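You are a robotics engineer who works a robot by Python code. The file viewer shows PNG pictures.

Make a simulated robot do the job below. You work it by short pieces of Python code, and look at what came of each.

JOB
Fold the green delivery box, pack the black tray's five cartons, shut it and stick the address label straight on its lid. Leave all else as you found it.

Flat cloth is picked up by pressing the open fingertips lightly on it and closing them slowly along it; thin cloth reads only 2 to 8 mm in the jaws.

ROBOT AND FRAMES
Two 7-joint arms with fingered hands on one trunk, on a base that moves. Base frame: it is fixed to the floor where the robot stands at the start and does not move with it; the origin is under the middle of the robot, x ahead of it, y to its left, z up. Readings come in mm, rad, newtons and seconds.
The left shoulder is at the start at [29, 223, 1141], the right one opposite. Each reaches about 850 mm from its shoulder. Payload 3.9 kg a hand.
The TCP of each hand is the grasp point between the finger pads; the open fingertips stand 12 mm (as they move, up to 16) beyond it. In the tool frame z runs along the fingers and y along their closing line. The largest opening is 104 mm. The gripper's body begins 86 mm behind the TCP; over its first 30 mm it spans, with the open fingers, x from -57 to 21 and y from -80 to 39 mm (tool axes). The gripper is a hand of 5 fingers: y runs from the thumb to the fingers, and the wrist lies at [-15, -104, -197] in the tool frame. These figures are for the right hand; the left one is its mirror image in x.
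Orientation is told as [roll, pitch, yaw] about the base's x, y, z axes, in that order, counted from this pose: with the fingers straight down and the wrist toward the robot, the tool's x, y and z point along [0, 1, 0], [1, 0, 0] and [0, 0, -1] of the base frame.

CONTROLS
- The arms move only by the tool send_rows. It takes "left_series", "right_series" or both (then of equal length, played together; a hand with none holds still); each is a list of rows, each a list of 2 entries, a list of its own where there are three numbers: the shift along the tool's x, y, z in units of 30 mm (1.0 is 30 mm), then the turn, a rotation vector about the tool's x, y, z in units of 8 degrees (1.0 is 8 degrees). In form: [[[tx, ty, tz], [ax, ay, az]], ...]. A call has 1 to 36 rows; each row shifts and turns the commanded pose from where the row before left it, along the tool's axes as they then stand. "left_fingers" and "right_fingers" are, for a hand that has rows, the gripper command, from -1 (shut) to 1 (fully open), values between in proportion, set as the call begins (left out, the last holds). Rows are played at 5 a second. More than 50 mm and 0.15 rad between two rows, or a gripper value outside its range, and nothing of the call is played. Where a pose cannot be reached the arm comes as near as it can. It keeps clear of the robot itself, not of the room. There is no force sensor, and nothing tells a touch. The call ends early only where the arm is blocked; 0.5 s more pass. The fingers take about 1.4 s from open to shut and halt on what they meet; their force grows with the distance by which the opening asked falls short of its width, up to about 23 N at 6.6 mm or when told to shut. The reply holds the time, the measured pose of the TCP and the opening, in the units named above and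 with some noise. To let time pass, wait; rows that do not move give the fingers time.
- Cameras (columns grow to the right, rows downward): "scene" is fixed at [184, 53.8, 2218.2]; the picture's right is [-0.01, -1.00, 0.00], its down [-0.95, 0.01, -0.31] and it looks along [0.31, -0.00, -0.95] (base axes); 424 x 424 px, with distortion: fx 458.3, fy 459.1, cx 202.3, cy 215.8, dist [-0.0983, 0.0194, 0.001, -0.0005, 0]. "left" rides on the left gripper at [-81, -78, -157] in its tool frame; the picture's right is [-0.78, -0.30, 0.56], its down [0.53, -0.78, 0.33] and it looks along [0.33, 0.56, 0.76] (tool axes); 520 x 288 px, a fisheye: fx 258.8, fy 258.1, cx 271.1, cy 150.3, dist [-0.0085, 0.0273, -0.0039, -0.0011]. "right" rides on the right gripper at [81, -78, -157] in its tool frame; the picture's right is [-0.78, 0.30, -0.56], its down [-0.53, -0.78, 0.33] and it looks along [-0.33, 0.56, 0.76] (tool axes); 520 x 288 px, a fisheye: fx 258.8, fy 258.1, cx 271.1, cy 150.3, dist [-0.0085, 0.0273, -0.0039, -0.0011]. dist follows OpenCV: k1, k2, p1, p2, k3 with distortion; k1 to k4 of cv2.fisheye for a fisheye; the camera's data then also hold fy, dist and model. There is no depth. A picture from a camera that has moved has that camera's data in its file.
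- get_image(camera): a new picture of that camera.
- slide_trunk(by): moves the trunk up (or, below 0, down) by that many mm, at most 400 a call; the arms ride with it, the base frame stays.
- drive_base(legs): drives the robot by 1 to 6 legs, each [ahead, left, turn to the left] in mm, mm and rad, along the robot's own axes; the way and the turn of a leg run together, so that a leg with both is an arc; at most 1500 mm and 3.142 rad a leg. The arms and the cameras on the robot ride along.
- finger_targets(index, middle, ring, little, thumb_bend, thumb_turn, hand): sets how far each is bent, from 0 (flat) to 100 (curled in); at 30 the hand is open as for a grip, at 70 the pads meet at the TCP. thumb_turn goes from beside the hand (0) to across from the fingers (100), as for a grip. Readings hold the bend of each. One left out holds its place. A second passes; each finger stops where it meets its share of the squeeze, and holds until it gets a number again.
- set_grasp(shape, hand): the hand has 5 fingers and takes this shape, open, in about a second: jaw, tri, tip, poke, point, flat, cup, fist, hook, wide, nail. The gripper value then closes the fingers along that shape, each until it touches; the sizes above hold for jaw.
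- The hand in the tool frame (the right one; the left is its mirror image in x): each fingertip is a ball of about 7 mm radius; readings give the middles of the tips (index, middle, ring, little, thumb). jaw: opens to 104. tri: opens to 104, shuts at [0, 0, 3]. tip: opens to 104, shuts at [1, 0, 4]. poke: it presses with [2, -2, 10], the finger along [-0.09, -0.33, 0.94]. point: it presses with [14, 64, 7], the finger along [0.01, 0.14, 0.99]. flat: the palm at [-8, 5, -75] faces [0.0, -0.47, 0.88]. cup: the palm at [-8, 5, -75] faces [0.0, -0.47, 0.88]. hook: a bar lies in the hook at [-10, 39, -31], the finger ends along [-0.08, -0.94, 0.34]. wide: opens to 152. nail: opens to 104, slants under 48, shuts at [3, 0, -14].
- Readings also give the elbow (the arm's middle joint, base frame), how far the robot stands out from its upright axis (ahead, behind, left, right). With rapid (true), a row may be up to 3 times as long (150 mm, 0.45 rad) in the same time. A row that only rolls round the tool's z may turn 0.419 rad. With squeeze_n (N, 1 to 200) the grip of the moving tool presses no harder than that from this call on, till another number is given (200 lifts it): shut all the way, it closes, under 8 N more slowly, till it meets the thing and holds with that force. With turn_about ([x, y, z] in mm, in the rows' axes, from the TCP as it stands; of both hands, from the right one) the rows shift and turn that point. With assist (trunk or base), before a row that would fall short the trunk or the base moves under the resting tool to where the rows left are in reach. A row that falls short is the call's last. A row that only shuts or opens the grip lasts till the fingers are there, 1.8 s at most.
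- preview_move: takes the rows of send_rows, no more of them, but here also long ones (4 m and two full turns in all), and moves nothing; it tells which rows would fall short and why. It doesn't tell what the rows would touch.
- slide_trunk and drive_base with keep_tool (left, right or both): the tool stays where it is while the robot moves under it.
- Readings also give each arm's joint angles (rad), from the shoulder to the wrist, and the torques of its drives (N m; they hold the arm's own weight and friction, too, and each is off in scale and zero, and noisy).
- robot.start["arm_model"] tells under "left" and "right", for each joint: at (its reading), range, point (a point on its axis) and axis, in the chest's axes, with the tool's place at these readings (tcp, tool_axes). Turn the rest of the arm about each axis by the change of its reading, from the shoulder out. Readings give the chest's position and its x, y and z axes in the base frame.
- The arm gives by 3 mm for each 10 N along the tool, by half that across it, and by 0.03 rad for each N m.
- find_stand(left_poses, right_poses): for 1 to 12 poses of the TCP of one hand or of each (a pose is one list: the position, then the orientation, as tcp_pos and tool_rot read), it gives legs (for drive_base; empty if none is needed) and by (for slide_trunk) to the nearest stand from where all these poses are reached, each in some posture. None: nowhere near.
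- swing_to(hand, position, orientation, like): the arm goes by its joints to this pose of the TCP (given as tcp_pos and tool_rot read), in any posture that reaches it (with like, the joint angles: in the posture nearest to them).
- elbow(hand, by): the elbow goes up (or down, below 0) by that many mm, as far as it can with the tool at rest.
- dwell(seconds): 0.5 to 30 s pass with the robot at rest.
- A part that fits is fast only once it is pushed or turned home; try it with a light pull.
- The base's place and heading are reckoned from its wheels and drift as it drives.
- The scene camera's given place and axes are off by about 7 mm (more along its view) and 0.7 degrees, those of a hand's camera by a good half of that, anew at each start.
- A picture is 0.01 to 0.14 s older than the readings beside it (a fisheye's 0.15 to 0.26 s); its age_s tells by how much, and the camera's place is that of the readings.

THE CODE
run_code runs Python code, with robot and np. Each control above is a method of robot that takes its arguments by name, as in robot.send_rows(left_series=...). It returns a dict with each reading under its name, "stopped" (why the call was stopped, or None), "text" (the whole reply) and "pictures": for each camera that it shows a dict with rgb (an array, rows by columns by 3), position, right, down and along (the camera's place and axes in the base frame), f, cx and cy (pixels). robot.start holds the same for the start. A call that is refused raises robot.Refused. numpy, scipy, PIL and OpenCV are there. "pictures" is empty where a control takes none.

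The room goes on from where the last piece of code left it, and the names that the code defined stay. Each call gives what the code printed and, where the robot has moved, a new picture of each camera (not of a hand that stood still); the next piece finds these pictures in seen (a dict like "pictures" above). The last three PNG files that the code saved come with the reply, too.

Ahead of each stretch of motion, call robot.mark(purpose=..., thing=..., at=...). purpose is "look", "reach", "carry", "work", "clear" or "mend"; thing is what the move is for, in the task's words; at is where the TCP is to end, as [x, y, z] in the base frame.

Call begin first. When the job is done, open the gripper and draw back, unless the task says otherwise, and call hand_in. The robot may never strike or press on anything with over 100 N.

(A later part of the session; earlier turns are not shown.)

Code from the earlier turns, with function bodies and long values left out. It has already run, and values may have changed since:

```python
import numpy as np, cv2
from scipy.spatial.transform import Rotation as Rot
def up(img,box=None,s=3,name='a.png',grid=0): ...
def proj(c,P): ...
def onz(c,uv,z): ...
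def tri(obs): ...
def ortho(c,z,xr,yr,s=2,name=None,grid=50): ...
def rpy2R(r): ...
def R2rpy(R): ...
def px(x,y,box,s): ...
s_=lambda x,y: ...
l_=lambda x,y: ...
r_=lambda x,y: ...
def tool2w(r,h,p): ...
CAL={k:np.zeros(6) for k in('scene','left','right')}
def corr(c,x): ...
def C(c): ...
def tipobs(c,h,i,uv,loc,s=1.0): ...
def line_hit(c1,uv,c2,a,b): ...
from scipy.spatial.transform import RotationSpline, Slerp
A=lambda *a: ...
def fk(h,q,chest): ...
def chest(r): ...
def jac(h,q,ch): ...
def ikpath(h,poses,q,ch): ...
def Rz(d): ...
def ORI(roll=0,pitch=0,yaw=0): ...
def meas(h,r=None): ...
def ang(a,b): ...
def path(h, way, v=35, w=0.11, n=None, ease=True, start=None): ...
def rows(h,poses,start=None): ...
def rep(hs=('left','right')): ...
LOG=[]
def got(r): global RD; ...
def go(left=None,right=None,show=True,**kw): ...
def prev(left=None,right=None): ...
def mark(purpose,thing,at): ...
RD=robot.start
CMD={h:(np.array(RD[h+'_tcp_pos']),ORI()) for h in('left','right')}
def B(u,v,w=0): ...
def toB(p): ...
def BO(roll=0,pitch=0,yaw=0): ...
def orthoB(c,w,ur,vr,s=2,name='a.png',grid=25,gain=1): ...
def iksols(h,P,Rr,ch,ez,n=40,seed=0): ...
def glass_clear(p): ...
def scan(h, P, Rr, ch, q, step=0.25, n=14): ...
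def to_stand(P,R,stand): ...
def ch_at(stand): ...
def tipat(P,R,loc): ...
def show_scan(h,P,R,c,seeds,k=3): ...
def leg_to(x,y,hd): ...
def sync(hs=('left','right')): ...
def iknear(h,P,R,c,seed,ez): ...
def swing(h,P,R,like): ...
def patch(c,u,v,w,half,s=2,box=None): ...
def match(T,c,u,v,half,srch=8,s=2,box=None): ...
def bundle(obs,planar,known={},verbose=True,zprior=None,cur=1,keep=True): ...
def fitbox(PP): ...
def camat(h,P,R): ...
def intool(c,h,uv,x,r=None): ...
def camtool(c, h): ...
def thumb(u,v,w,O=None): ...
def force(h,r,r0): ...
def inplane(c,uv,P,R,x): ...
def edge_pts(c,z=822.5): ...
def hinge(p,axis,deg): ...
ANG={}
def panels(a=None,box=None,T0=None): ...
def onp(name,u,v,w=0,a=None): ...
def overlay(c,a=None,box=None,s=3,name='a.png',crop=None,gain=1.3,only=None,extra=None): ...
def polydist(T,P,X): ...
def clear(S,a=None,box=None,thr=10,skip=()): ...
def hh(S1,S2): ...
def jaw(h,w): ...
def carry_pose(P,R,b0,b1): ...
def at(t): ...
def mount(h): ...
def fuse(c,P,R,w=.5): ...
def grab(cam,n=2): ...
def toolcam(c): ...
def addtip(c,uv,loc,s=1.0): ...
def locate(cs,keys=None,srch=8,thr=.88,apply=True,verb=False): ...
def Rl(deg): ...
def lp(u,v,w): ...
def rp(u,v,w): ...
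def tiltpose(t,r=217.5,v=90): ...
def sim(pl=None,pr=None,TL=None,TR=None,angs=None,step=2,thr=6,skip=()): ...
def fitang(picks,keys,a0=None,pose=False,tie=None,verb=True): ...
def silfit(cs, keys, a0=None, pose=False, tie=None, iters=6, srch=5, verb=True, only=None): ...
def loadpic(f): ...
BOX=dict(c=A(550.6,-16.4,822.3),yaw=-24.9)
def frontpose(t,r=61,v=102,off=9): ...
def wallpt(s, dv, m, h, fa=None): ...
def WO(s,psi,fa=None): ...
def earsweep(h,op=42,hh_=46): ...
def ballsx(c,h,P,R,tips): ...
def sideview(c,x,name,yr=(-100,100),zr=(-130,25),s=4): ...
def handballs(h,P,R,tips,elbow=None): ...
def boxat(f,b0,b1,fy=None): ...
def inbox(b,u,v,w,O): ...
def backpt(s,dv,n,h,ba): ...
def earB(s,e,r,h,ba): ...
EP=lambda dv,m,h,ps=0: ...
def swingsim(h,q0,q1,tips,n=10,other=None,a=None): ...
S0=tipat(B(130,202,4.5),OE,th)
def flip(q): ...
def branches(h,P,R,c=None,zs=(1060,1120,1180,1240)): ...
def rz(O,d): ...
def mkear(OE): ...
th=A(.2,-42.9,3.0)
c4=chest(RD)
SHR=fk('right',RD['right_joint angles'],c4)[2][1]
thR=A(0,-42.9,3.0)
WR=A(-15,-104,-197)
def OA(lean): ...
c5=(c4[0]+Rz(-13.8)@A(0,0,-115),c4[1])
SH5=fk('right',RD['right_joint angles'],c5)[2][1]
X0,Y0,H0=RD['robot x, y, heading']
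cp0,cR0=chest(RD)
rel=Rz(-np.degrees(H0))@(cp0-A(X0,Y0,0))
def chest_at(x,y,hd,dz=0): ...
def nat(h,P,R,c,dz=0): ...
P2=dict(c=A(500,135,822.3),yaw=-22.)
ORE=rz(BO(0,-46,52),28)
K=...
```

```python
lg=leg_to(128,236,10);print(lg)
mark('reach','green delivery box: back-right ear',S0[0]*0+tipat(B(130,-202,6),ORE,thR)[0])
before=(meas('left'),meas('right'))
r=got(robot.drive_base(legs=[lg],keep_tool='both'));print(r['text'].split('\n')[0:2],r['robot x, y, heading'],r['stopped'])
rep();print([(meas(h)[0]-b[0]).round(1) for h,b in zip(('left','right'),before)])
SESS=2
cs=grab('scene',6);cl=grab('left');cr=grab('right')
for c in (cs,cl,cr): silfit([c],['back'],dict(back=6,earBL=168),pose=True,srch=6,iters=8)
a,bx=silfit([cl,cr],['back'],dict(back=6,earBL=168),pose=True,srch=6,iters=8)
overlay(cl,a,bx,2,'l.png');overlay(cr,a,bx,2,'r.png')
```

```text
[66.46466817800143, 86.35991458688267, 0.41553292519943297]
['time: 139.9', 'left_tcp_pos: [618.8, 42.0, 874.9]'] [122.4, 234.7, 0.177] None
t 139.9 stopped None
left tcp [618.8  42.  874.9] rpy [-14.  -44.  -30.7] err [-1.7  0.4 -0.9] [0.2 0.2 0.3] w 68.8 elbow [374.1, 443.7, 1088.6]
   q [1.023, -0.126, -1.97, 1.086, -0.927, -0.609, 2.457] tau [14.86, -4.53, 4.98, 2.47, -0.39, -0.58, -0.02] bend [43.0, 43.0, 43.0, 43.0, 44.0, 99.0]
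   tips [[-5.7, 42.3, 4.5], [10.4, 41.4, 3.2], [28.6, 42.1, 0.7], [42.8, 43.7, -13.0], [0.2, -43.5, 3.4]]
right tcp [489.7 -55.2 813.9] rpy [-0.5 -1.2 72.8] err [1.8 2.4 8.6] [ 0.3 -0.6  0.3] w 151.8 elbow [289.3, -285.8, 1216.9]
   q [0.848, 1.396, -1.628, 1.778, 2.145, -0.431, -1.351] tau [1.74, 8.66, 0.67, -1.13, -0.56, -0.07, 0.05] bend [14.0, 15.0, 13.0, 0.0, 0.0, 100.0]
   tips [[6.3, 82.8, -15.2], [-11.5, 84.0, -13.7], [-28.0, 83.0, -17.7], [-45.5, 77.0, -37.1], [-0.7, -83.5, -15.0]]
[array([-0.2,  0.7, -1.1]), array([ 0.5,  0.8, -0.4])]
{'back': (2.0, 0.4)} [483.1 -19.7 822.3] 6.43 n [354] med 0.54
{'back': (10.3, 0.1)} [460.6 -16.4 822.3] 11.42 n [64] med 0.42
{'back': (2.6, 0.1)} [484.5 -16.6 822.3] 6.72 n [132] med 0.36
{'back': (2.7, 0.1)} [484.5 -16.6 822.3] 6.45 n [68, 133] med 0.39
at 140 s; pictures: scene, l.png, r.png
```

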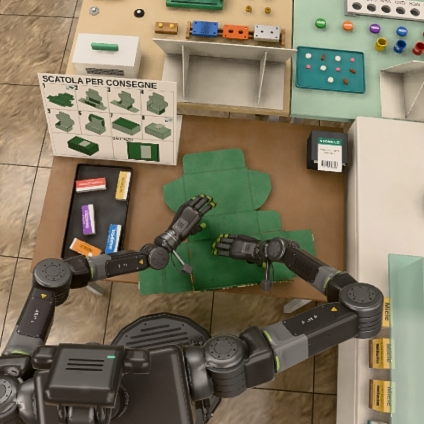

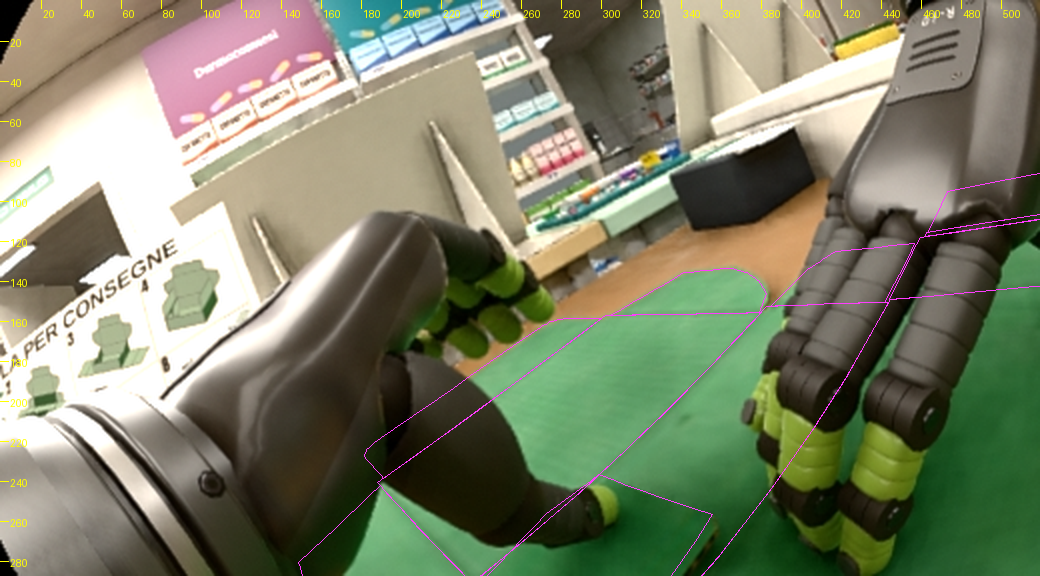

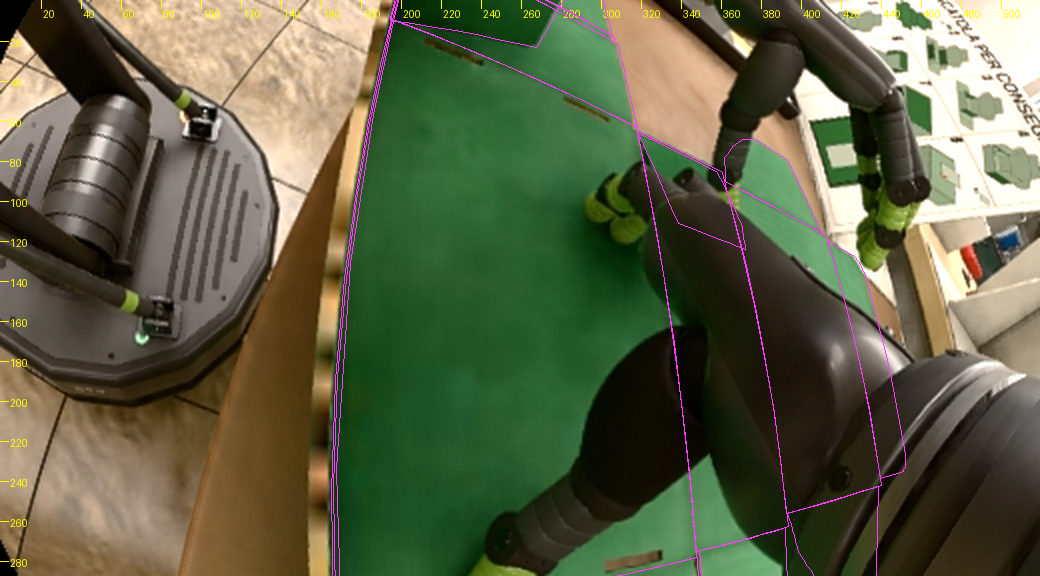

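```python
SCN=A(1.4,3.1,0.1)   # scene camera -> wheel frame: dx, dy, deg about (480,0)
def C(c):
    d=corr(c,CAL[c['name']])
    if c['name']=='scene':
        Q=Rz(SCN[2]);o=A(480,0,0);d['position']=o+Q@(d['position']-o)+A(SCN[0],SCN[1],0)
        for k in ('right','down','along'): d[k]=Q@d[k]
    return d
BOX.update(c=A(484.5,-16.6,822.3),yaw=6.5);c4=chest(RD)
def counter_clear(S):
    o=[]
    for n,p,r in S:
        q=(p-A(435,-413,920))@Rz(-6);d=np.array([q[1],q[2]]);dc=np.linalg.norm(np.maximum(d,0)) if d.max()>0 else d.max()
        o.append((round(min(dc,glass_clear(p))-r),n))
    return min(o)
OE=CMD['left'][1];HL=(B(5,207,1.5),BO(0,0,-90))
sl=Slerp([0,1],Rot.from_matrix([OE,HL[1]]));S=lambda f:sl(f).as_matrix()
way=[tipat(earB(1,140,58,45,5),OE,th),tipat(earB(1,110,60,45,11),OE,th),tipat(earB(1,74,62,44,15),S(.08),th),(B(62,190,84),S(.5)),(B(10,206,40),S(.95)),(B(5,207,14),S(1))]
pl=path('left',way,v=30,w=.12);pl+=path('left',[HL],n=2,start=pl[-1])
RU=[(CMD['right'][0]+A(0,0,z),CMD['right'][1]) for z in (9,24,38)]
pr=[CMD['right']]*len(pl)+RU
T80=jaw('left',80)
sim(pl,None,TL=T80,angs=[dict(back=10,earBL=130)]*3+[dict()]*30,step=2,thr=8,skip=('base','outR'))
ORE=rz(BO(0,-46,52),26)
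SR1=tipat(B(129,-203,13),ORE,thR)
sr=Slerp([0,1],Rot.from_matrix([RU[-1][1],ORE]));Sr=lambda f:sr(f).as_matrix()
pr2=path('right',[(B(45,-105,52),Sr(.3)),tipat(B(112,-206,44),Sr(.85),thR),SR1],v=30,w=.12,start=RU[-1])
arcR=[tipat(B(130,-202,6),ORE,thR),tipat(B(130,-180,5.5),ORE,thR),tipat(earB(-1,14,59,54,17),ORE,thR)]+[tipat(earB(-1,e,r_,h,ba),ORE,thR) for e,r_,h,ba in ((42,58,49,19),(70,58,46,17),(95,58,45,14),(120,58,45,8),(138,58,45,4),(152,57,45,2),(164,56,45,2))]
pr3=path('right',arcR,v=16,start=SR1)
o=ikpath('right',pr2+pr3,RD['right_joint angles'],c4)
for i in range(0,len(o),2):
    Sx=handballs('right',*(pr2+pr3)[i],jaw('right',70),o[i][2]);print(i,o[i][0].round(2),round(o[i][1]),counter_clear(Sx),clear(Sx,thr=8),hh(Sx,handballs('left',*HL,T80)))
prev(left=pl);prev(right=RU+pr2+pr3);
```

```text
0 thumbT-littleT:62 gl 152 ik 0 0 | L earBL/thumb:-5 earBL/thumbT:7 | R 
2 thumbT-middle1:88 gl 152 ik 0 0 | L  | R 
4 thumbT-middle1:127 gl 152 ik 0 0 | L  | R 
6 indexT-middle1:130 gl 152 ik 0 0 | L  | R 
8 indexT-middle1:122 gl 152 ik 0 0 | L  | R 
10 indexT-middle1:118 gl 152 ik 0 0 | L  | R 
12 middle1-middle1:111 gl 152 ik 0 0 | L  | R 
14 middle1-index2:101 gl 152 ik 0 0 | L outL/indexT:3 outL/middleT:3 inL/thumbT:4 outL/ringT:7 | R 
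16 middle1-indexT:96 gl 152 ik 0 0 | L inL/thumbT:-8 outL/indexT:-7 outL/middleT:-6 outL/ringT:-6 outL/middle2:-1 outL/index2:0 inL/thumb:1 outL/ring2:3 | R 
0 [ 0.87  1.48 -1.58  1.79  2.28 -0.5  -1.42] 0 (101, 'fore')  middle1-middle1:138
2 [ 0.83  1.5  -1.53  1.65  2.68 -0.59 -1.72] 0 (99, 'fore')  indexT-middle1:181
4 [ 0.13  1.42 -0.74  1.41  2.83 -0.77 -1.79] 0 (70, 'fore')  indexT-middle1:235
6 [ 0.13  1.24 -0.54  1.1   2.83 -0.97 -1.73] 0 (48, 'fore')  indexT-middle1:299
8 [ 0.22  1.1  -0.47  0.88  2.83 -1.07 -1.68] 0 (44, 'fore')  indexT-ring1:338
10 [ 0.32  0.94 -0.44  0.62  2.83 -1.16 -1.72] 0 (23, 'wrist')  thumbT-middle1:349
12 [ 0.29  0.93 -0.42  0.67  2.83 -1.12 -1.73] 0 (36, 'wrist') earBR/thumbT:-1 earBR/thumb:-1 thumbT-middle1:337
14 [ 0.17  0.96 -0.34  0.85  2.83 -1.02 -1.7 ] 0 (51, 'wrist') earBR/thumbT:-3 earBR/thumb:5 thumbT-middle1:321
16 [ 0.01  1.02 -0.22  1.06  2.83 -0.92 -1.65] 0 (63, 'wrist')  thumbT-middle1:308
18 [-0.14  1.05 -0.11  1.25  2.83 -0.81 -1.61] 0 (66, 'fore')  thumbT-middle1:286
20 [-0.18  1.04 -0.1   1.37  2.83 -0.7  -1.6 ] 0 (64, 'fore')  thumbT-middle1:258
22 [-0.13  1.01 -0.15  1.4   2.8  -0.65 -1.61] 0 (73, 'fore')  thumbT-middle1:237
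24 [-0.09  0.96 -0.19  1.39  2.77 -0.63 -1.62] 0 (83, 'fore')  thumbT-middle1:223
26 [-0.07  0.91 -0.22  1.35  2.75 -0.63 -1.65] 0 (93, 'fore') back/thumbT:5 thumbT-middle1:215
17 rows: every row is in reach
left fingertips at the last pose, as now bent (base frame): [[463.0, 148.0, 820.0], [480.0, 150.0, 821.0], [497.0, 152.0, 824.0], [512.0, 152.0, 837.0], [459.0, 234.0, 822.0]]
30 rows: every row is in reach
right fingertips at the last pose, as now bent (base frame): [[691.0, -30.0, 953.0], [703.0, -42.0, 947.0], [711.0, -56.0, 943.0], [711.0, -83.0, 948.0], [580.0, -87.0, 842.0]]
at 140 s; pictures: scene
```

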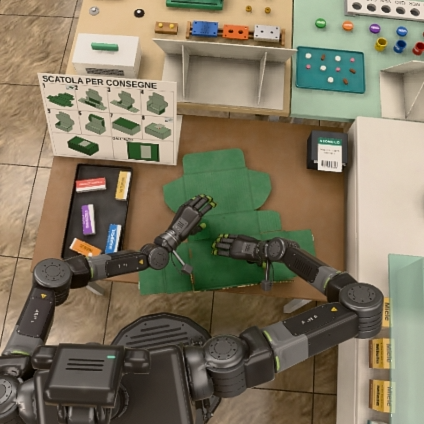

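```python
up(cs['rgb'],(250,200,400,340),7,'s.png',10)
for uv in ((350,230),(350,260),(348,290)): print(uv,onz(C(cs),A(*uv),920).round(),onz(C(cs),A(*uv),821).round())
w=meas('right')[0]+meas('right')[1]@WR;print(w,proj(C(cs),w),proj(C(cs),w+A(0,50,0)))
```

```text
(350, 230) [ 551. -381.  920.] [ 579. -414.  821.]
(350, 260) [ 460. -371.  920.] [ 481. -404.  821.]
(348, 290) [ 372. -356.  920.] [ 386. -388.  821.]
[ 470.29973081 -162.38083091 1008.79971534] [284.04631106 250.43335285] [265.80787582 250.69545653]
at 140 s; pictures: s.png
```

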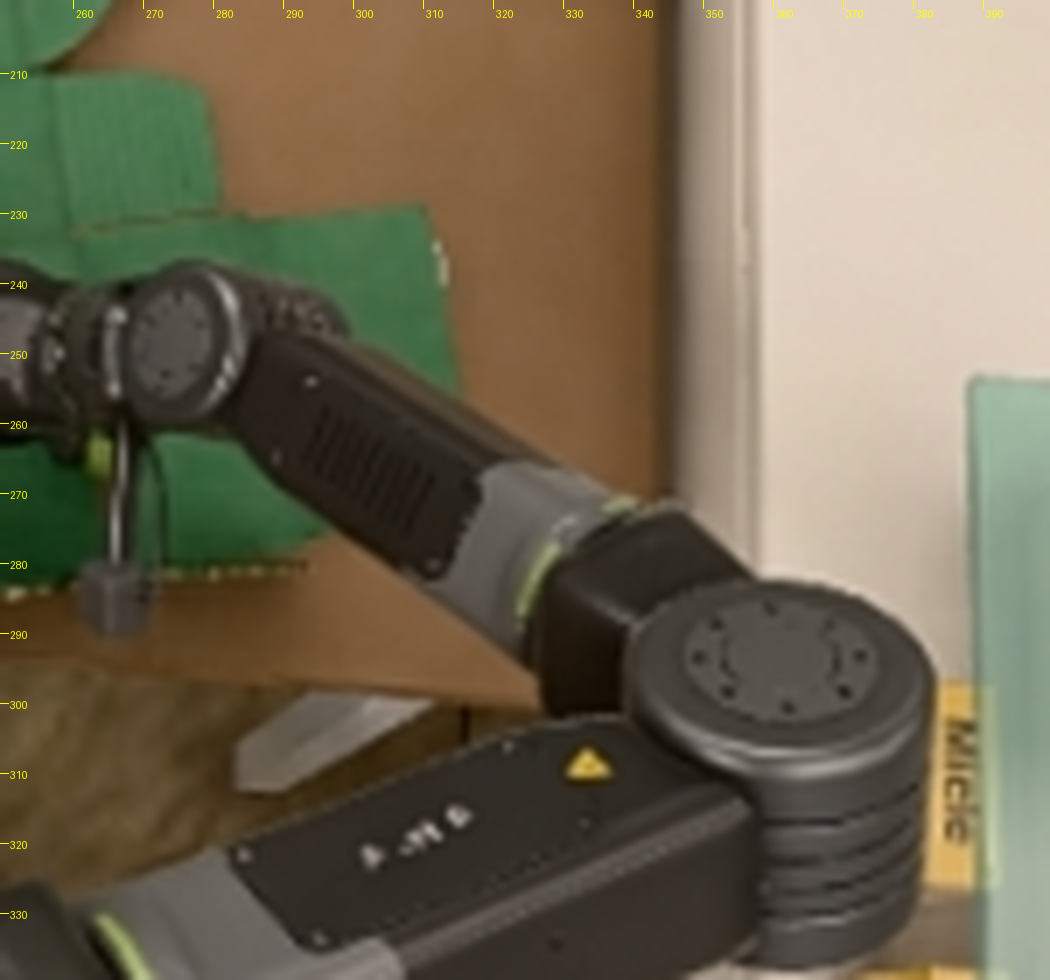

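```python
def counter_clear(S):
    o=[]
    for n,p,r in S:
        q=(p-A(460,-389,925))@Rz(-6);d=np.array([q[1],q[2]]);dc=np.linalg.norm(np.maximum(d,0)) if d.max()>0 else d.max()
        o.append((round(min(dc,glass_clear(p))-(r+12 if n=='wrist' else r)),n))
    return min(o)
RU=[(CMD['right'][0]+A(0,0,z),CMD['right'][1]) for z in (9,26,46,56)]
pr=[CMD['right']]*len(pl)+RU
mark('reach','green delivery box: side panel (hold)',HL[0])
go(left=pl,right=pr,left_fingers=2*80/104-1)
got(robot.finger_targets(index=54,middle=54,ring=54,little=54,hand='right'));rep(['right'])
cs=grab('scene');cl=grab('left');cr=grab('right')
a,bx=silfit([cs,cl,cr],['back','front','earBL','earFL'],pose=True)
overlay(cl,a,bx,2,'l.png');overlay(cr,a,bx,2,'r.png')
```

```text
t 145.4 stopped None
left tcp [465.2 188.1 833.5] rpy [  0.4  -0.8 -83.1] err [-0.8 -1.5  9.7] [-0.7 -0.5  0.4] w 79.1 elbow [422.9, 479.5, 1266.7]
   q [1.632, -0.065, -2.478, 1.613, -0.3, -0.007, 1.913] tau [8.45, -1.09, -1.1, -1.21, -0.28, -0.23, -0.25] bend [39.0, 40.0, 40.0, 39.0, 40.0, 99.0]
   tips [[-6.0, 47.1, 4.4], [10.4, 46.7, 4.2], [28.4, 46.8, 0.2], [43.2, 49.4, -15.5], [-0.3, -48.4, 3.2]]
right tcp [491.3 -55.5 869.1] rpy [-0.5 -1.2 72.8] err [3.4 2.1 7.8] [ 0.3 -0.6  0.3] w 151.8 elbow [265.0, -295.7, 1241.4]
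   q [0.922, 1.501, -1.573, 1.899, 2.042, -0.527, -1.192] tau [6.62, 8.33, 6.24, 1.04, 0.41, 0.29, 0.07] bend [14.0, 16.0, 13.0, 0.0, 0.0, 100.0]
   tips [[6.3, 82.8, -15.2], [-11.4, 83.3, -14.4], [-28.0, 83.0, -17.7], [-45.5, 77.0, -37.1], [-0.1, -83.0, -14.7]]
t 146.7 stopped None
right tcp [491.2 -55.7 869. ] rpy [-0.5 -1.2 72.8] err [3.3 1.9 7.7] [ 0.3 -0.6  0.3] w 118.0 elbow [265.9, -297.0, 1238.1]
   q [0.92, 1.501, -1.573, 1.899, 2.046, -0.527, -1.194] tau [6.76, 9.07, 6.15, 1.32, 0.35, 0.27, 0.11] bend [39.0, 37.0, 42.0, 42.0, 0.0, 100.0]
   tips [[7.0, 48.4, 2.4], [-11.6, 51.0, 2.6], [-27.4, 43.7, -1.4], [-45.9, 43.4, -13.0], [-0.2, -84.1, -15.2]]
{'back': (12.5, 0.1), 'front': (82.5, 0.3), 'earBL': (83.6, 0.9), 'earFL': (91.2, 1.2)} [478.9 -17.1 822.3] 5.71 n [335, 149, 141] med 1.26
at 147 s; pictures: scene, right, left, l.png, r.png
```

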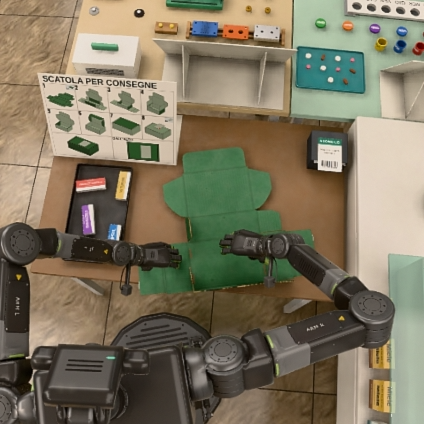

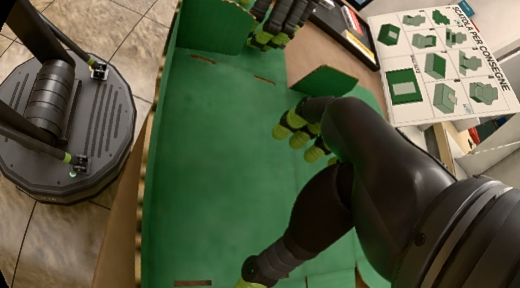

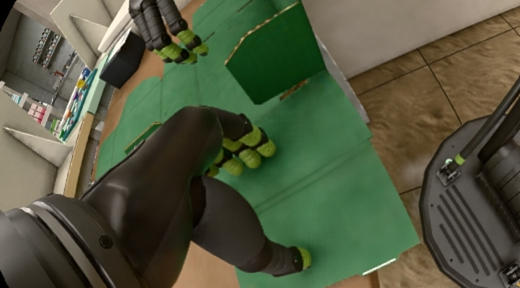

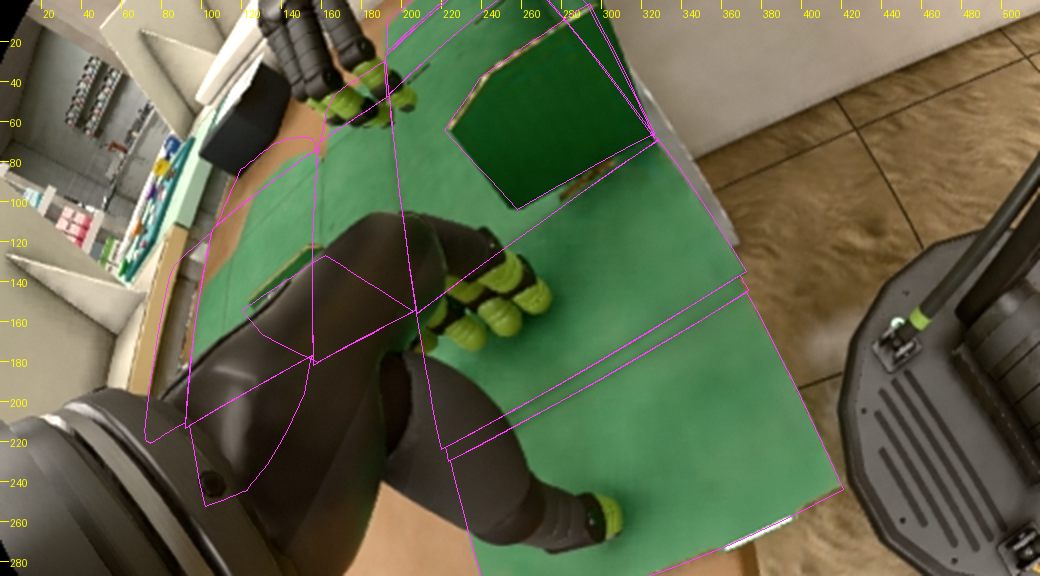

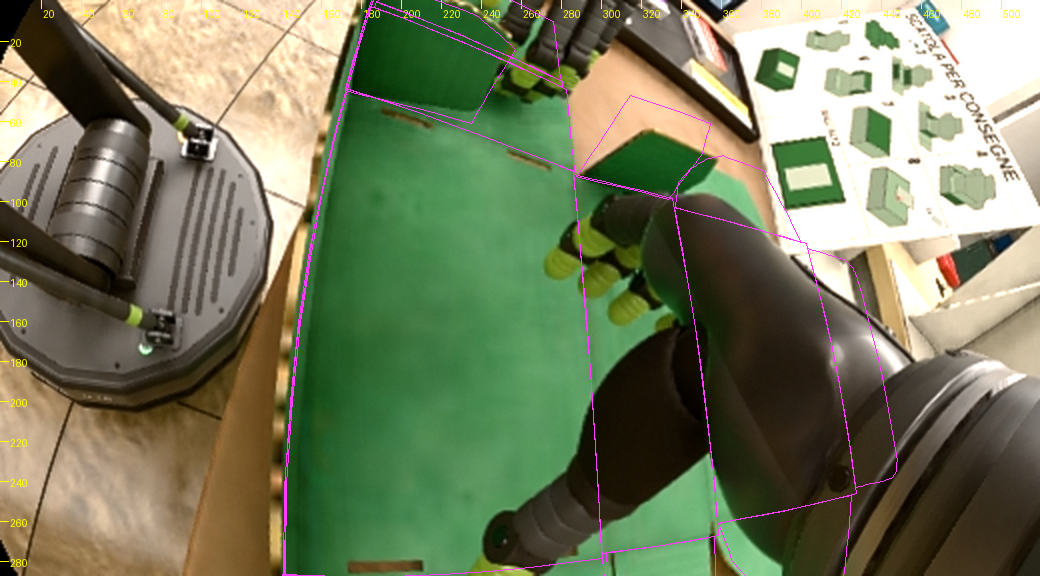

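```python
sync(['right']);CMD['left']=(CMD['left'][0]+A(-1.7,.4,-.9),CMD['left'][1])
got(robot.get_image(camera='right')) if False else None
cs=grab('scene',6);cl=grab('left');cr=grab('right')
a,bx=silfit([cs,cl,cr],['back','lid','front','earBL','earFL'],dict(back=6,earBL=116,front=78),pose=True,iters=8)
overlay(cl,a,bx,2,'l.png');overlay(cr,a,bx,2,'r.png');overlay(cs,a,bx,5,'s.png',crop=(130,130,330,310))
print(RD['time'],RD['right_fingertips'])
```

```text
{'back': (3.6, 0.5), 'lid': (1.0, 0.7), 'front': (79.4, 0.3), 'earBL': (102.7, 0.5), 'earFL': (81.6, 1.0)} [482.5 -16.2 822.3] 6.56 n [351, 162, 95] med 0.57
146.7 [[7.0, 48.4, 2.4], [-11.6, 51.0, 2.6], [-27.4, 43.7, -1.4], [-45.9, 43.4, -13.0], [-0.2, -84.1, -15.2]]
at 147 s; pictures: l.png, r.png, s.png
```

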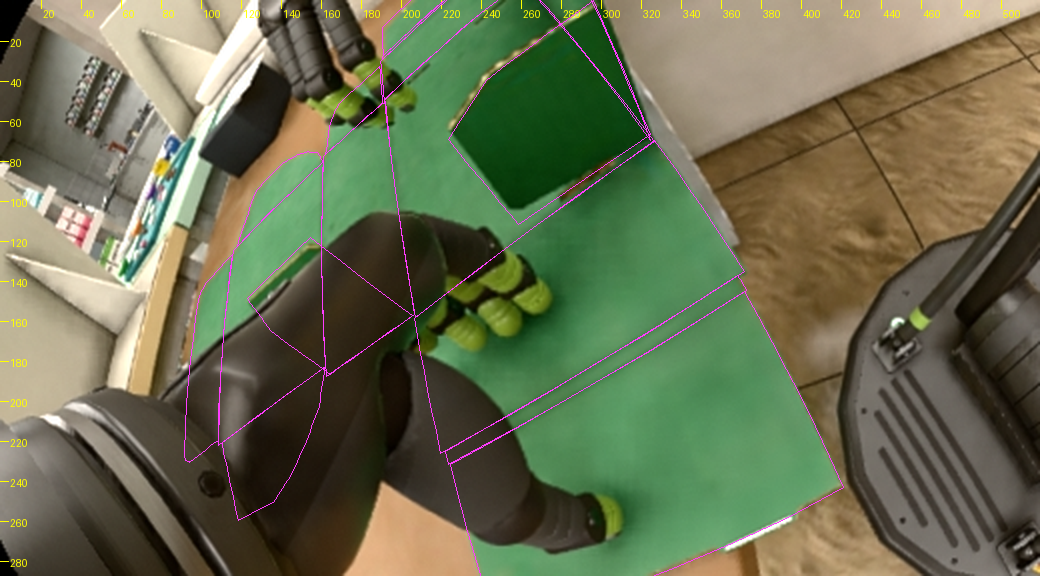

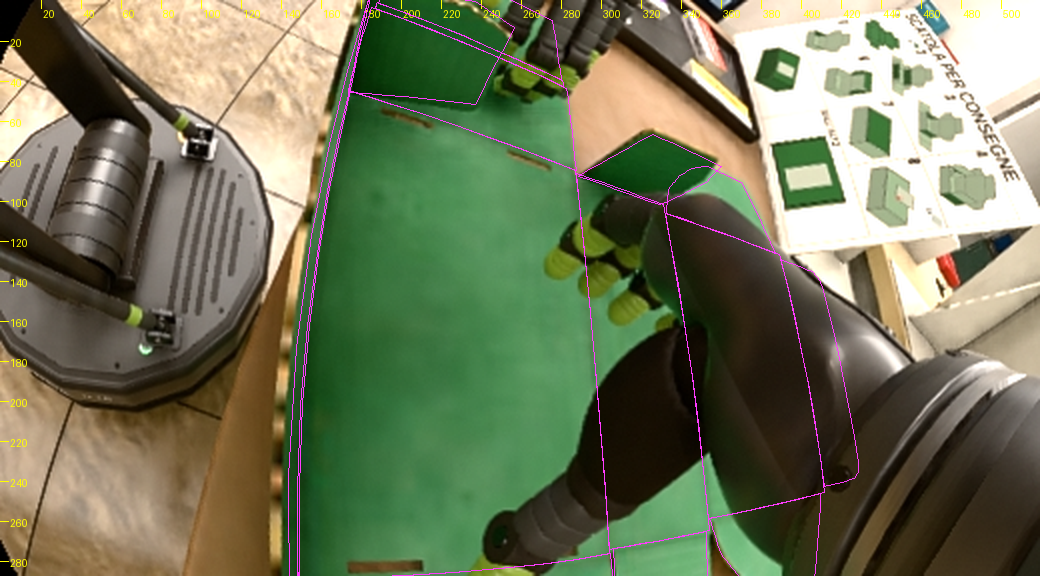

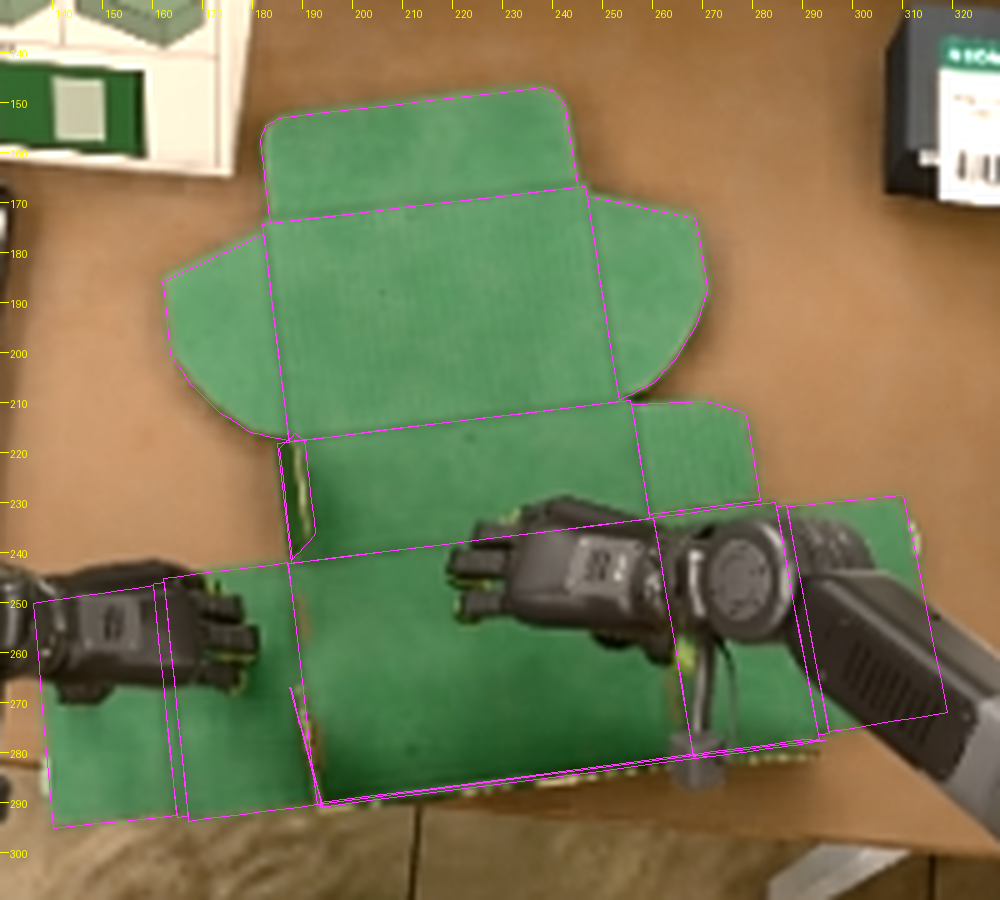

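```python
BOX.update(c=A(483.5,-16.4,822.3),yaw=6.55);ANG.update(back=3.6,lid=1,earBL=103,earFL=85,front=78)
ixR=A(5.9,28.0,4.2);TH_=np.vstack([jaw('right',42)[:4],[[-.2,-84,-15]]])
OH=BO(0,0,-12)
IP=lambda u,v,w,O=None: tipat(B(u,v,w),OH if O is None else O,ixR)
pr1=path('right',[IP(130,-50,62,BO(0,0,36)),IP(262,-140,52,BO(0,0,-2)),IP(300,-162,26),IP(299,-162,11)],v=36,w=.125)
pr2=path('right',[IP(294,-161,6.3),IP(264,-156,6.3),IP(256,-156,34),IP(243,-156,66)],v=16,start=pr1[-1])
pr3=path('right',[IP(252,-160,42),IP(250,-190,32),IP(190,-190,20),IP(166,-182,9)],v=22,start=pr2[-1])
arcR=[IP(160,-181,6.3),IP(125,-176,6.3)]+[tipat(earB(-1,e,r_,h,ba),OH,ixR) for e,r_,h,ba in ((16,59,47,17),(42,58,46,19),(70,58,45,17),(95,58,45,14),(120,58,45,10),(138,58,45,8),(152,57,45,6),(162,56,45,6))]
pr4=path('right',arcR,v=16,start=pr3[-1])
al=pr1+pr2+pr3+pr4;print(len(pr1),len(pr2),len(pr3),len(pr4))
c4=chest(RD);o=ikpath('right',al,RD['right_joint angles'],c4);SL=handballs('left',*meas('left'),np.array(RD['left_fingertips']),RD['left_elbow'])
for i in range(0,len(o),3):
    Sx=handballs('right',*al[i],TH_,o[i][2]);print(i,o[i][0].round(2),round(o[i][1]),counter_clear(Sx),clear(Sx,None if i<len(pr1+pr2) else dict(back=14.6,lid=0),thr=8),hh(Sx,SL))
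prev(right=al);
```

```text
14 8 8 16
0 [ 0.94  1.49 -1.57  1.87  2.02 -0.52 -1.1 ] 0 (107, 'fore')  index1-middle1:132
3 [ 1.01  1.43 -1.56  1.79  1.79 -0.48 -0.65] 0 (107, 'fore')  index1-ring1:174
6 [ 1.07  1.33 -1.55  1.64  1.45 -0.47 -0.06] 0 (110, 'fore')  cam-palm:228
9 [ 1.09  1.19 -1.52  1.42  1.19 -0.54  0.4 ] 0 (120, 'fore')  cam-palm:245
12 [ 1.09  0.98 -1.49  1.08  1.09 -0.59  0.64] 0 (152, 'fore')  cam-palm:278
15 [ 1.03  1.   -1.5   1.13  0.99 -0.55  0.75] 0 (142, 'fore') flapR/index2:-3 flapR/indexT:-1 flapR/middleT:0 flapR/middle2:2 flapR/ringT:7 cam-ring1:258
18 [ 1.04  1.11 -1.48  1.32  0.92 -0.62  0.84] 0 (125, 'fore')  cam-palm:254
21 [ 1.08  1.19 -1.47  1.44  0.93 -0.69  0.85] 0 (119, 'fore')  cam-palm:261
24 [ 1.04  1.14 -1.49  1.27  1.02 -0.57  0.73] 0 (121, 'fore') flapR/index2:2 flapR/indexT:6 cam-ring1:277
27 [ 0.94  1.28 -1.49  1.47  0.84 -0.52  0.93] 0 (102, 'fore')  cam-middle1:256
30 [ 0.85  1.34 -1.48  1.59  0.65 -0.51  1.13] 0 (96, 'fore')  cam-middle1:231
33 [ 0.79  1.42 -1.48  1.7   0.52 -0.51  1.27] 0 (96, 'fore') earBR/index2:-6 earBR/indexT:-4 earBR/middle2:-2 earBR/middleT:-2 cam-middle1:223
36 [ 0.82  1.51 -1.45  1.86  0.56 -0.6   1.25] 0 (108, 'fore')  cam-middle1:232
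39 [ 0.85  1.5  -1.43  2.    0.54 -0.75  1.31] 0 (107, 'fore')  cam-palm:209
42 [ 0.84  1.4  -1.43  2.02  0.46 -0.85  1.39] 0 (98, 'fore')  cam-palm:170
45 [ 0.81  1.31 -1.44  1.97  0.39 -0.87  1.45] 0 (94, 'fore')  cam-palm:142
46 rows: every row is in reach
right fingertips at the last pose, as now bent (base frame): [[628.0, -66.0, 854.0], [629.0, -85.0, 854.0], [621.0, -101.0, 857.0], [619.0, -118.0, 869.0], [496.0, -61.0, 871.0]]
at 147 s; pictures: scene
```

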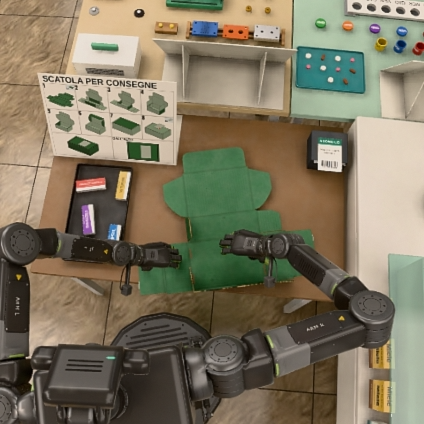

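```python
mark('reach','green delivery box: lid flap',pr1[-1][0])
go(right=pr1)
print([toB(tool2w(RD,'right',t)).round(1) for t in RD['right_fingertips']])
cs=grab('scene');cl=grab('left');cr=grab('right')
a,bx=silfit([cs,cl,cr],['back','lid','flapR','tuck'],pose=True)
overlay(cr,a,bx,2,'r.png')
```

```text
t 150.9 stopped None
right tcp [ 770.7 -144.7  838.3] rpy [-0.2 -0.2 -5.3] err [0.1 1.7 0.8] [-0.2 -0.2  0.1] w 97.9 elbow [394.2, -203.2, 1165.2]
   q [1.052, 0.955, -1.48, 1.049, 1.042, -0.562, 0.672] tau [14.03, 7.4, 6.16, -0.14, -0.19, 0.57, 0.11] bend [54.0, 54.0, 54.0, 54.0, 0.0, 100.0]
   tips [[5.8, 28.0, 3.8], [-11.3, 27.4, 4.1], [-28.3, 28.4, 0.6], [-44.1, 31.6, -12.0], [-0.2, -84.1, -15.2]]
[array([ 299.3, -160.3,   12.3]), array([ 295.2, -176.9,   12. ]), array([ 292.7, -193.8,   15.6]), array([ 292.5, -209.8,   28.2]), array([ 188.3, -143.1,   30.9])]
{'back': (5.6, 0.6), 'lid': (0.9, 0.9), 'flapR': (-2.3, 1.2), 'tuck': (-5.0, 1.1)} [482.5 -17.1 822.3] 6.59 n [346, 164, 39] med 0.57
at 151 s; pictures: scene, right, r.png
```

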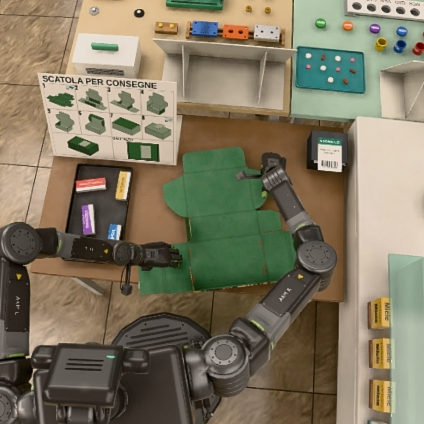

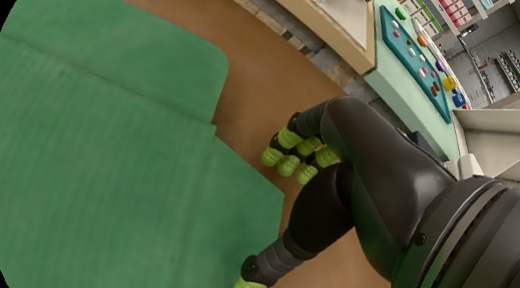

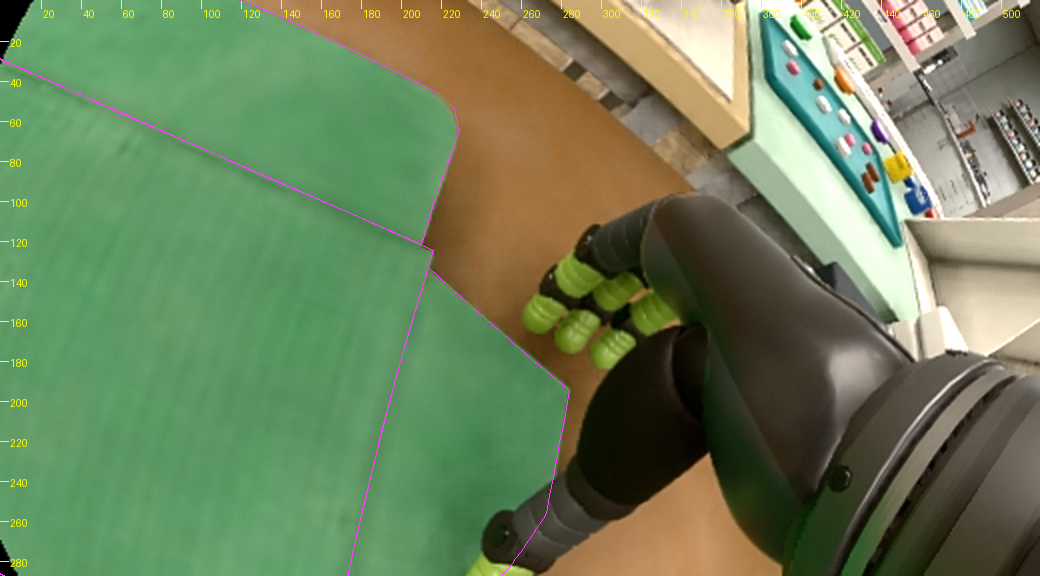

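```python
mark('work','green delivery box: back wall',pr3[-1][0])
go(right=pr2+pr3)
print([toB(tool2w(RD,'right',t)).round(1) for t in RD['right_fingertips']])
cs=grab('scene');cl=grab('left');cr=grab('right')
a,bx=silfit([cs,cl,cr],['back','lid','earBR'],dict(back=14,lid=0),pose=True,iters=8)
overlay(cr,a,bx,2,'r.png');overlay(cl,a,bx,2,'l.png')
```

```text
t 154.6 stopped None
right tcp [ 639.7 -179.4  836.7] rpy [ 0.1 -0.1 -5.4] err [-1.   2.1  1.2] [ 0.  -0.1  0. ] w 92.4 elbow [302.8, -277.7, 1203.4]
   q [0.85, 1.332, -1.454, 1.583, 0.675, -0.534, 1.1] tau [8.86, 10.62, 6.62, 0.65, -0.42, 0.27, 0.15] bend [58.0, 54.0, 54.0, 54.0, 0.0, 100.0]
   tips [[7.1, 22.4, 4.7], [-11.3, 27.4, 4.1], [-28.3, 28.4, 0.6], [-44.1, 31.6, -12.0], [-0.2, -84.1, -15.2]]
[array([ 160. , -177.5,    9.8]), array([ 161. , -196.5,   10.3]), array([ 158.5, -213.3,   13.8]), array([ 158.3, -229.5,   26.4]), array([  54.2, -162.5,   29.4])]
{'back': (12.8, 0.7), 'lid': (-1.2, 1.0), 'earBR': (-0.8, 0.8)} [473.9 -16.8 822.3] 4.44 n [404, 167, 33] med 0.54
at 155 s; pictures: scene, right, r.png, l.png
```

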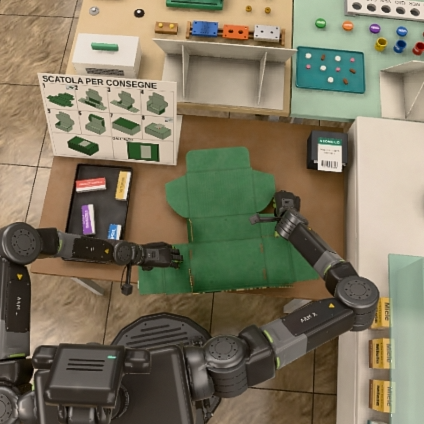

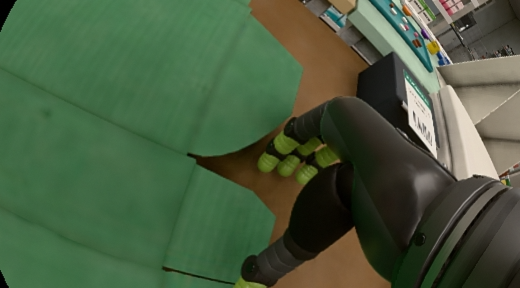

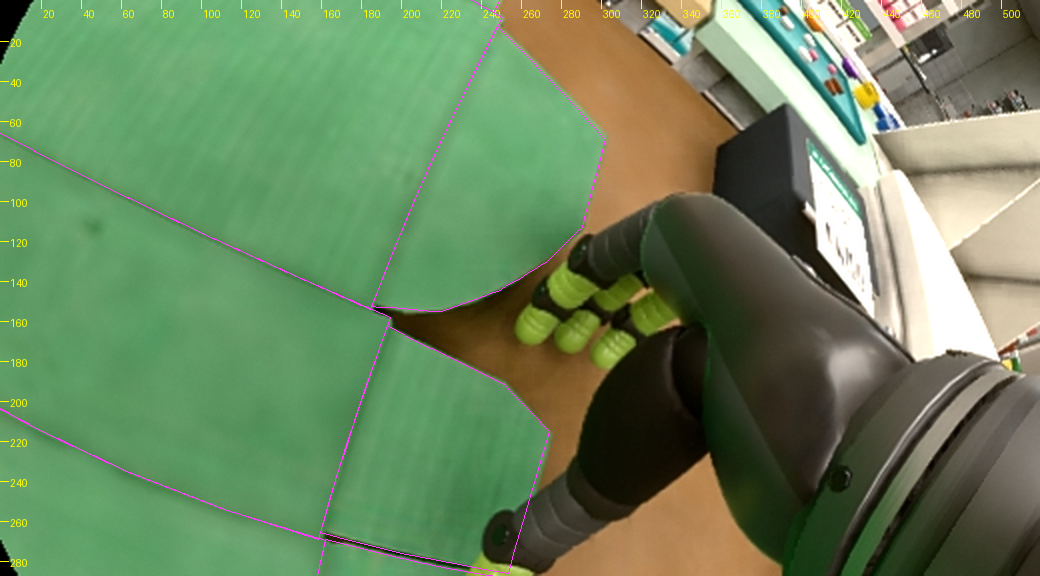

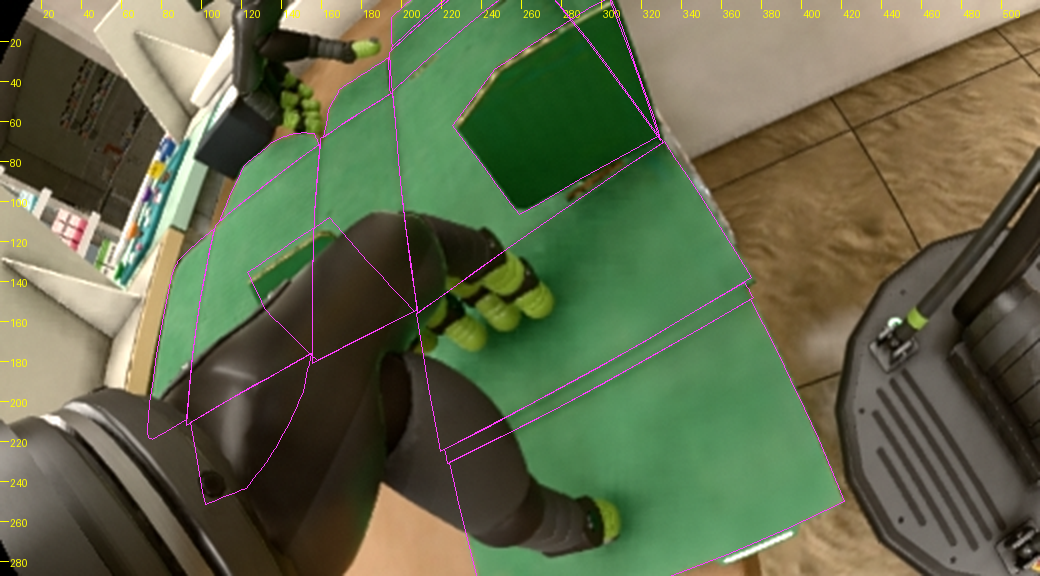

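```python
BOX.update(bx);ANG.update(back=12.5,lid=-1)
ixR=np.array(RD['right_fingertips'][0]);OH=CMD['right'][1]
print(toB(tool2w(RD,'right',ixR)).round(1))
e0=meas('right')[0]-CMD['right'][0];e0[2]=0;print(e0)
IP=lambda u,v,w,O=None: tipat(B(u,v,w),OH if O is None else O,ixR)
arcR=[IP(156,-176,6.0),IP(134,-173,6.0)]+[tipat(earB(-1,e,r_,h,ba),OH,ixR) for e,r_,h,ba in ((14,57,60,15),(44,57,59,18))]
pa=path('right',arcR,v=13,ease=False)
mark('work','green delivery box: back-right ear',pa[-1][0])
go(right=pa)
print(toB(tool2w(RD,'right',RD['right_fingertips'][0])).round(1))
cs=grab('scene');cl=grab('left');cr=grab('right')
a,bx=silfit([cs,cl,cr],['back','earBR'],dict(back=17,earBR=44),pose=True,iters=8)
overlay(cr,a,bx,2,'r.png');overlay(cl,a,bx,2,'l.png')
```

```text
[ 176.  -171.8    9.8]
[-1.04345781  2.09034282  0.        ]
t 156.4 stopped None
right tcp [ 584.6 -170.2  877.8] rpy [-0.1 -0.1 -5.6] err [-0.6  2.7  1.2] [-0.1 -0.1 -0.1] w 94.6 elbow [258.7, -299.5, 1240.3]
   q [0.796, 1.518, -1.405, 1.876, 0.583, -0.618, 1.23] tau [6.9, 10.61, 6.31, 0.97, -0.14, 0.32, 0.03] bend [56.0, 54.0, 54.0, 54.0, 0.0, 100.0]
   tips [[7.2, 24.1, 5.2], [-11.3, 27.4, 4.1], [-28.3, 28.4, 0.6], [-44.1, 31.6, -12.0], [-0.2, -84.1, -15.2]]
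[ 123.5 -158.6   50.3]
{'back': (22.0, 0.1), 'earBR': (41.9, 1.2)} [473.4 -16.6 822.3] 4.26 n [377, 145, 57] med 0.68
at 156 s; pictures: scene, right, r.png, l.png
```

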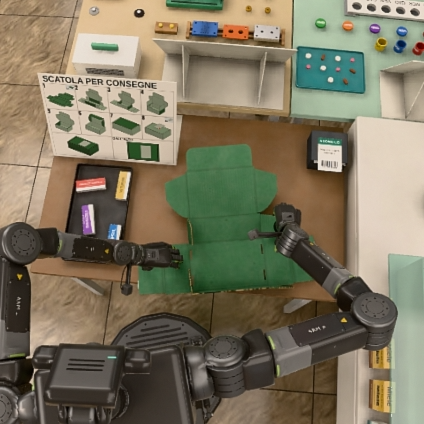

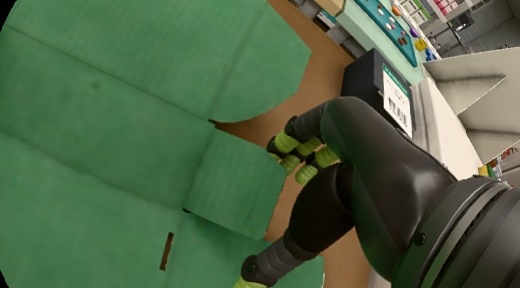

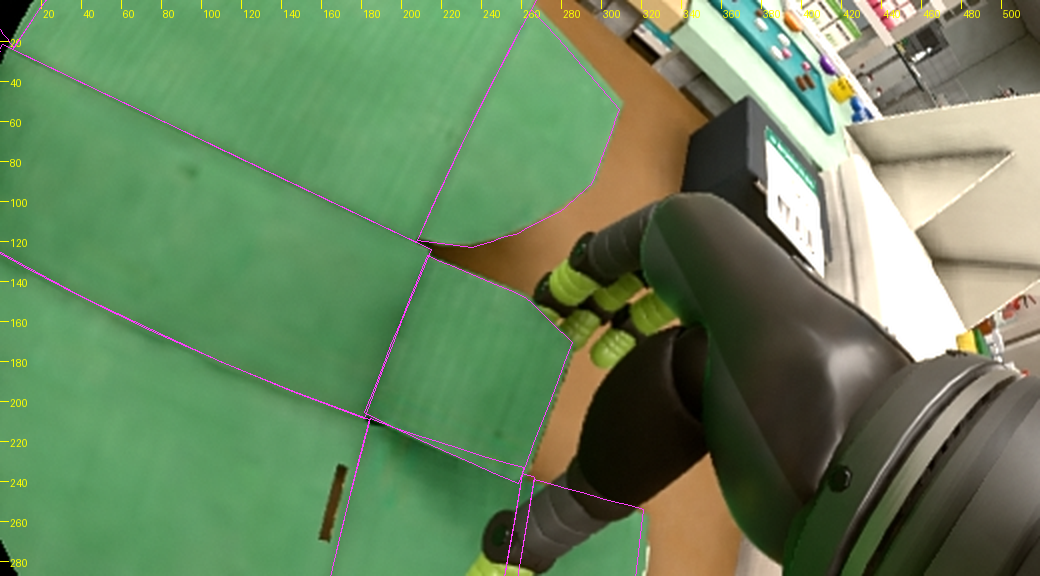

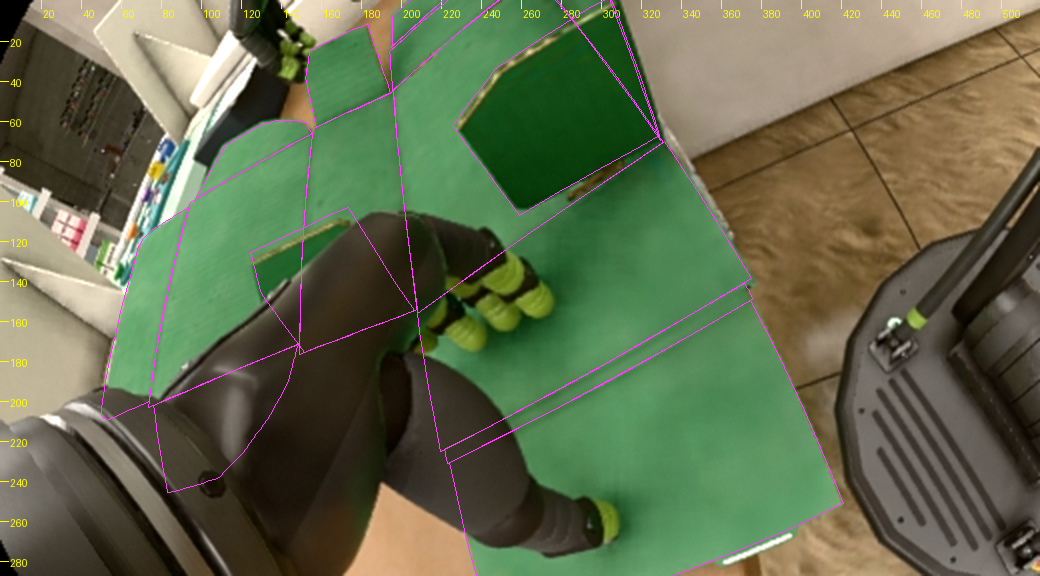

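```python
ixR=np.array(RD['right_fingertips'][0])
arc2=[tipat(earB(-1,e,r_,h,ba),OH,ixR) for e,r_,h,ba in ((66,58,52,22),(92,58,47,19),(118,58,45,13),(138,58,45,8),(153,57,45,5),(164,57,45,4))]
pb=path('right',arc2,v=16)
mark('work','green delivery box: back-right ear',pb[-1][0])
go(right=pb)
print(toB(tool2w(RD,'right',RD['right_fingertips'][0])).round(1),toB(pb[-1][0]+OH@ixR).round(1))
cs=grab('scene');cl=grab('left');cr=grab('right')
a,bx=silfit([cs,cl,cr],['back','lid'],dict(back=4,earBR=163),pose=True,iters=8)
overlay(cr,a,bx,2,'r.png');overlay(cl,a,bx,2,'l.png')
```

```text
t 159.0 stopped None
right tcp [571.9 -73.4 854.2] rpy [-0.1 -0.1 -5.4] err [-1.5  0.7  1. ] [-0.1 -0.1  0. ] w 91.8 elbow [301.5, -281.7, 1201.6]
   q [0.88, 1.339, -1.532, 2.011, 0.37, -0.881, 1.489] tau [7.71, 7.98, 6.18, 1.55, -0.57, 0.21, 0.13] bend [59.0, 54.0, 54.0, 54.0, 0.0, 100.0]
   tips [[6.6, 21.1, 5.2], [-11.3, 27.4, 4.1], [-28.3, 28.4, 0.6], [-44.1, 31.6, -12.0], [-0.2, -84.1, -15.2]]
[115.2 -61.1  26.7] [119.8 -61.9  25.7]
{'back': (6.8, 0.4), 'lid': (1.5, 0.5)} [472.3 -15.5 822.3] 4.03 n [386, 178, 74] med 0.54
at 159 s; pictures: scene, right, r.png, l.png
```

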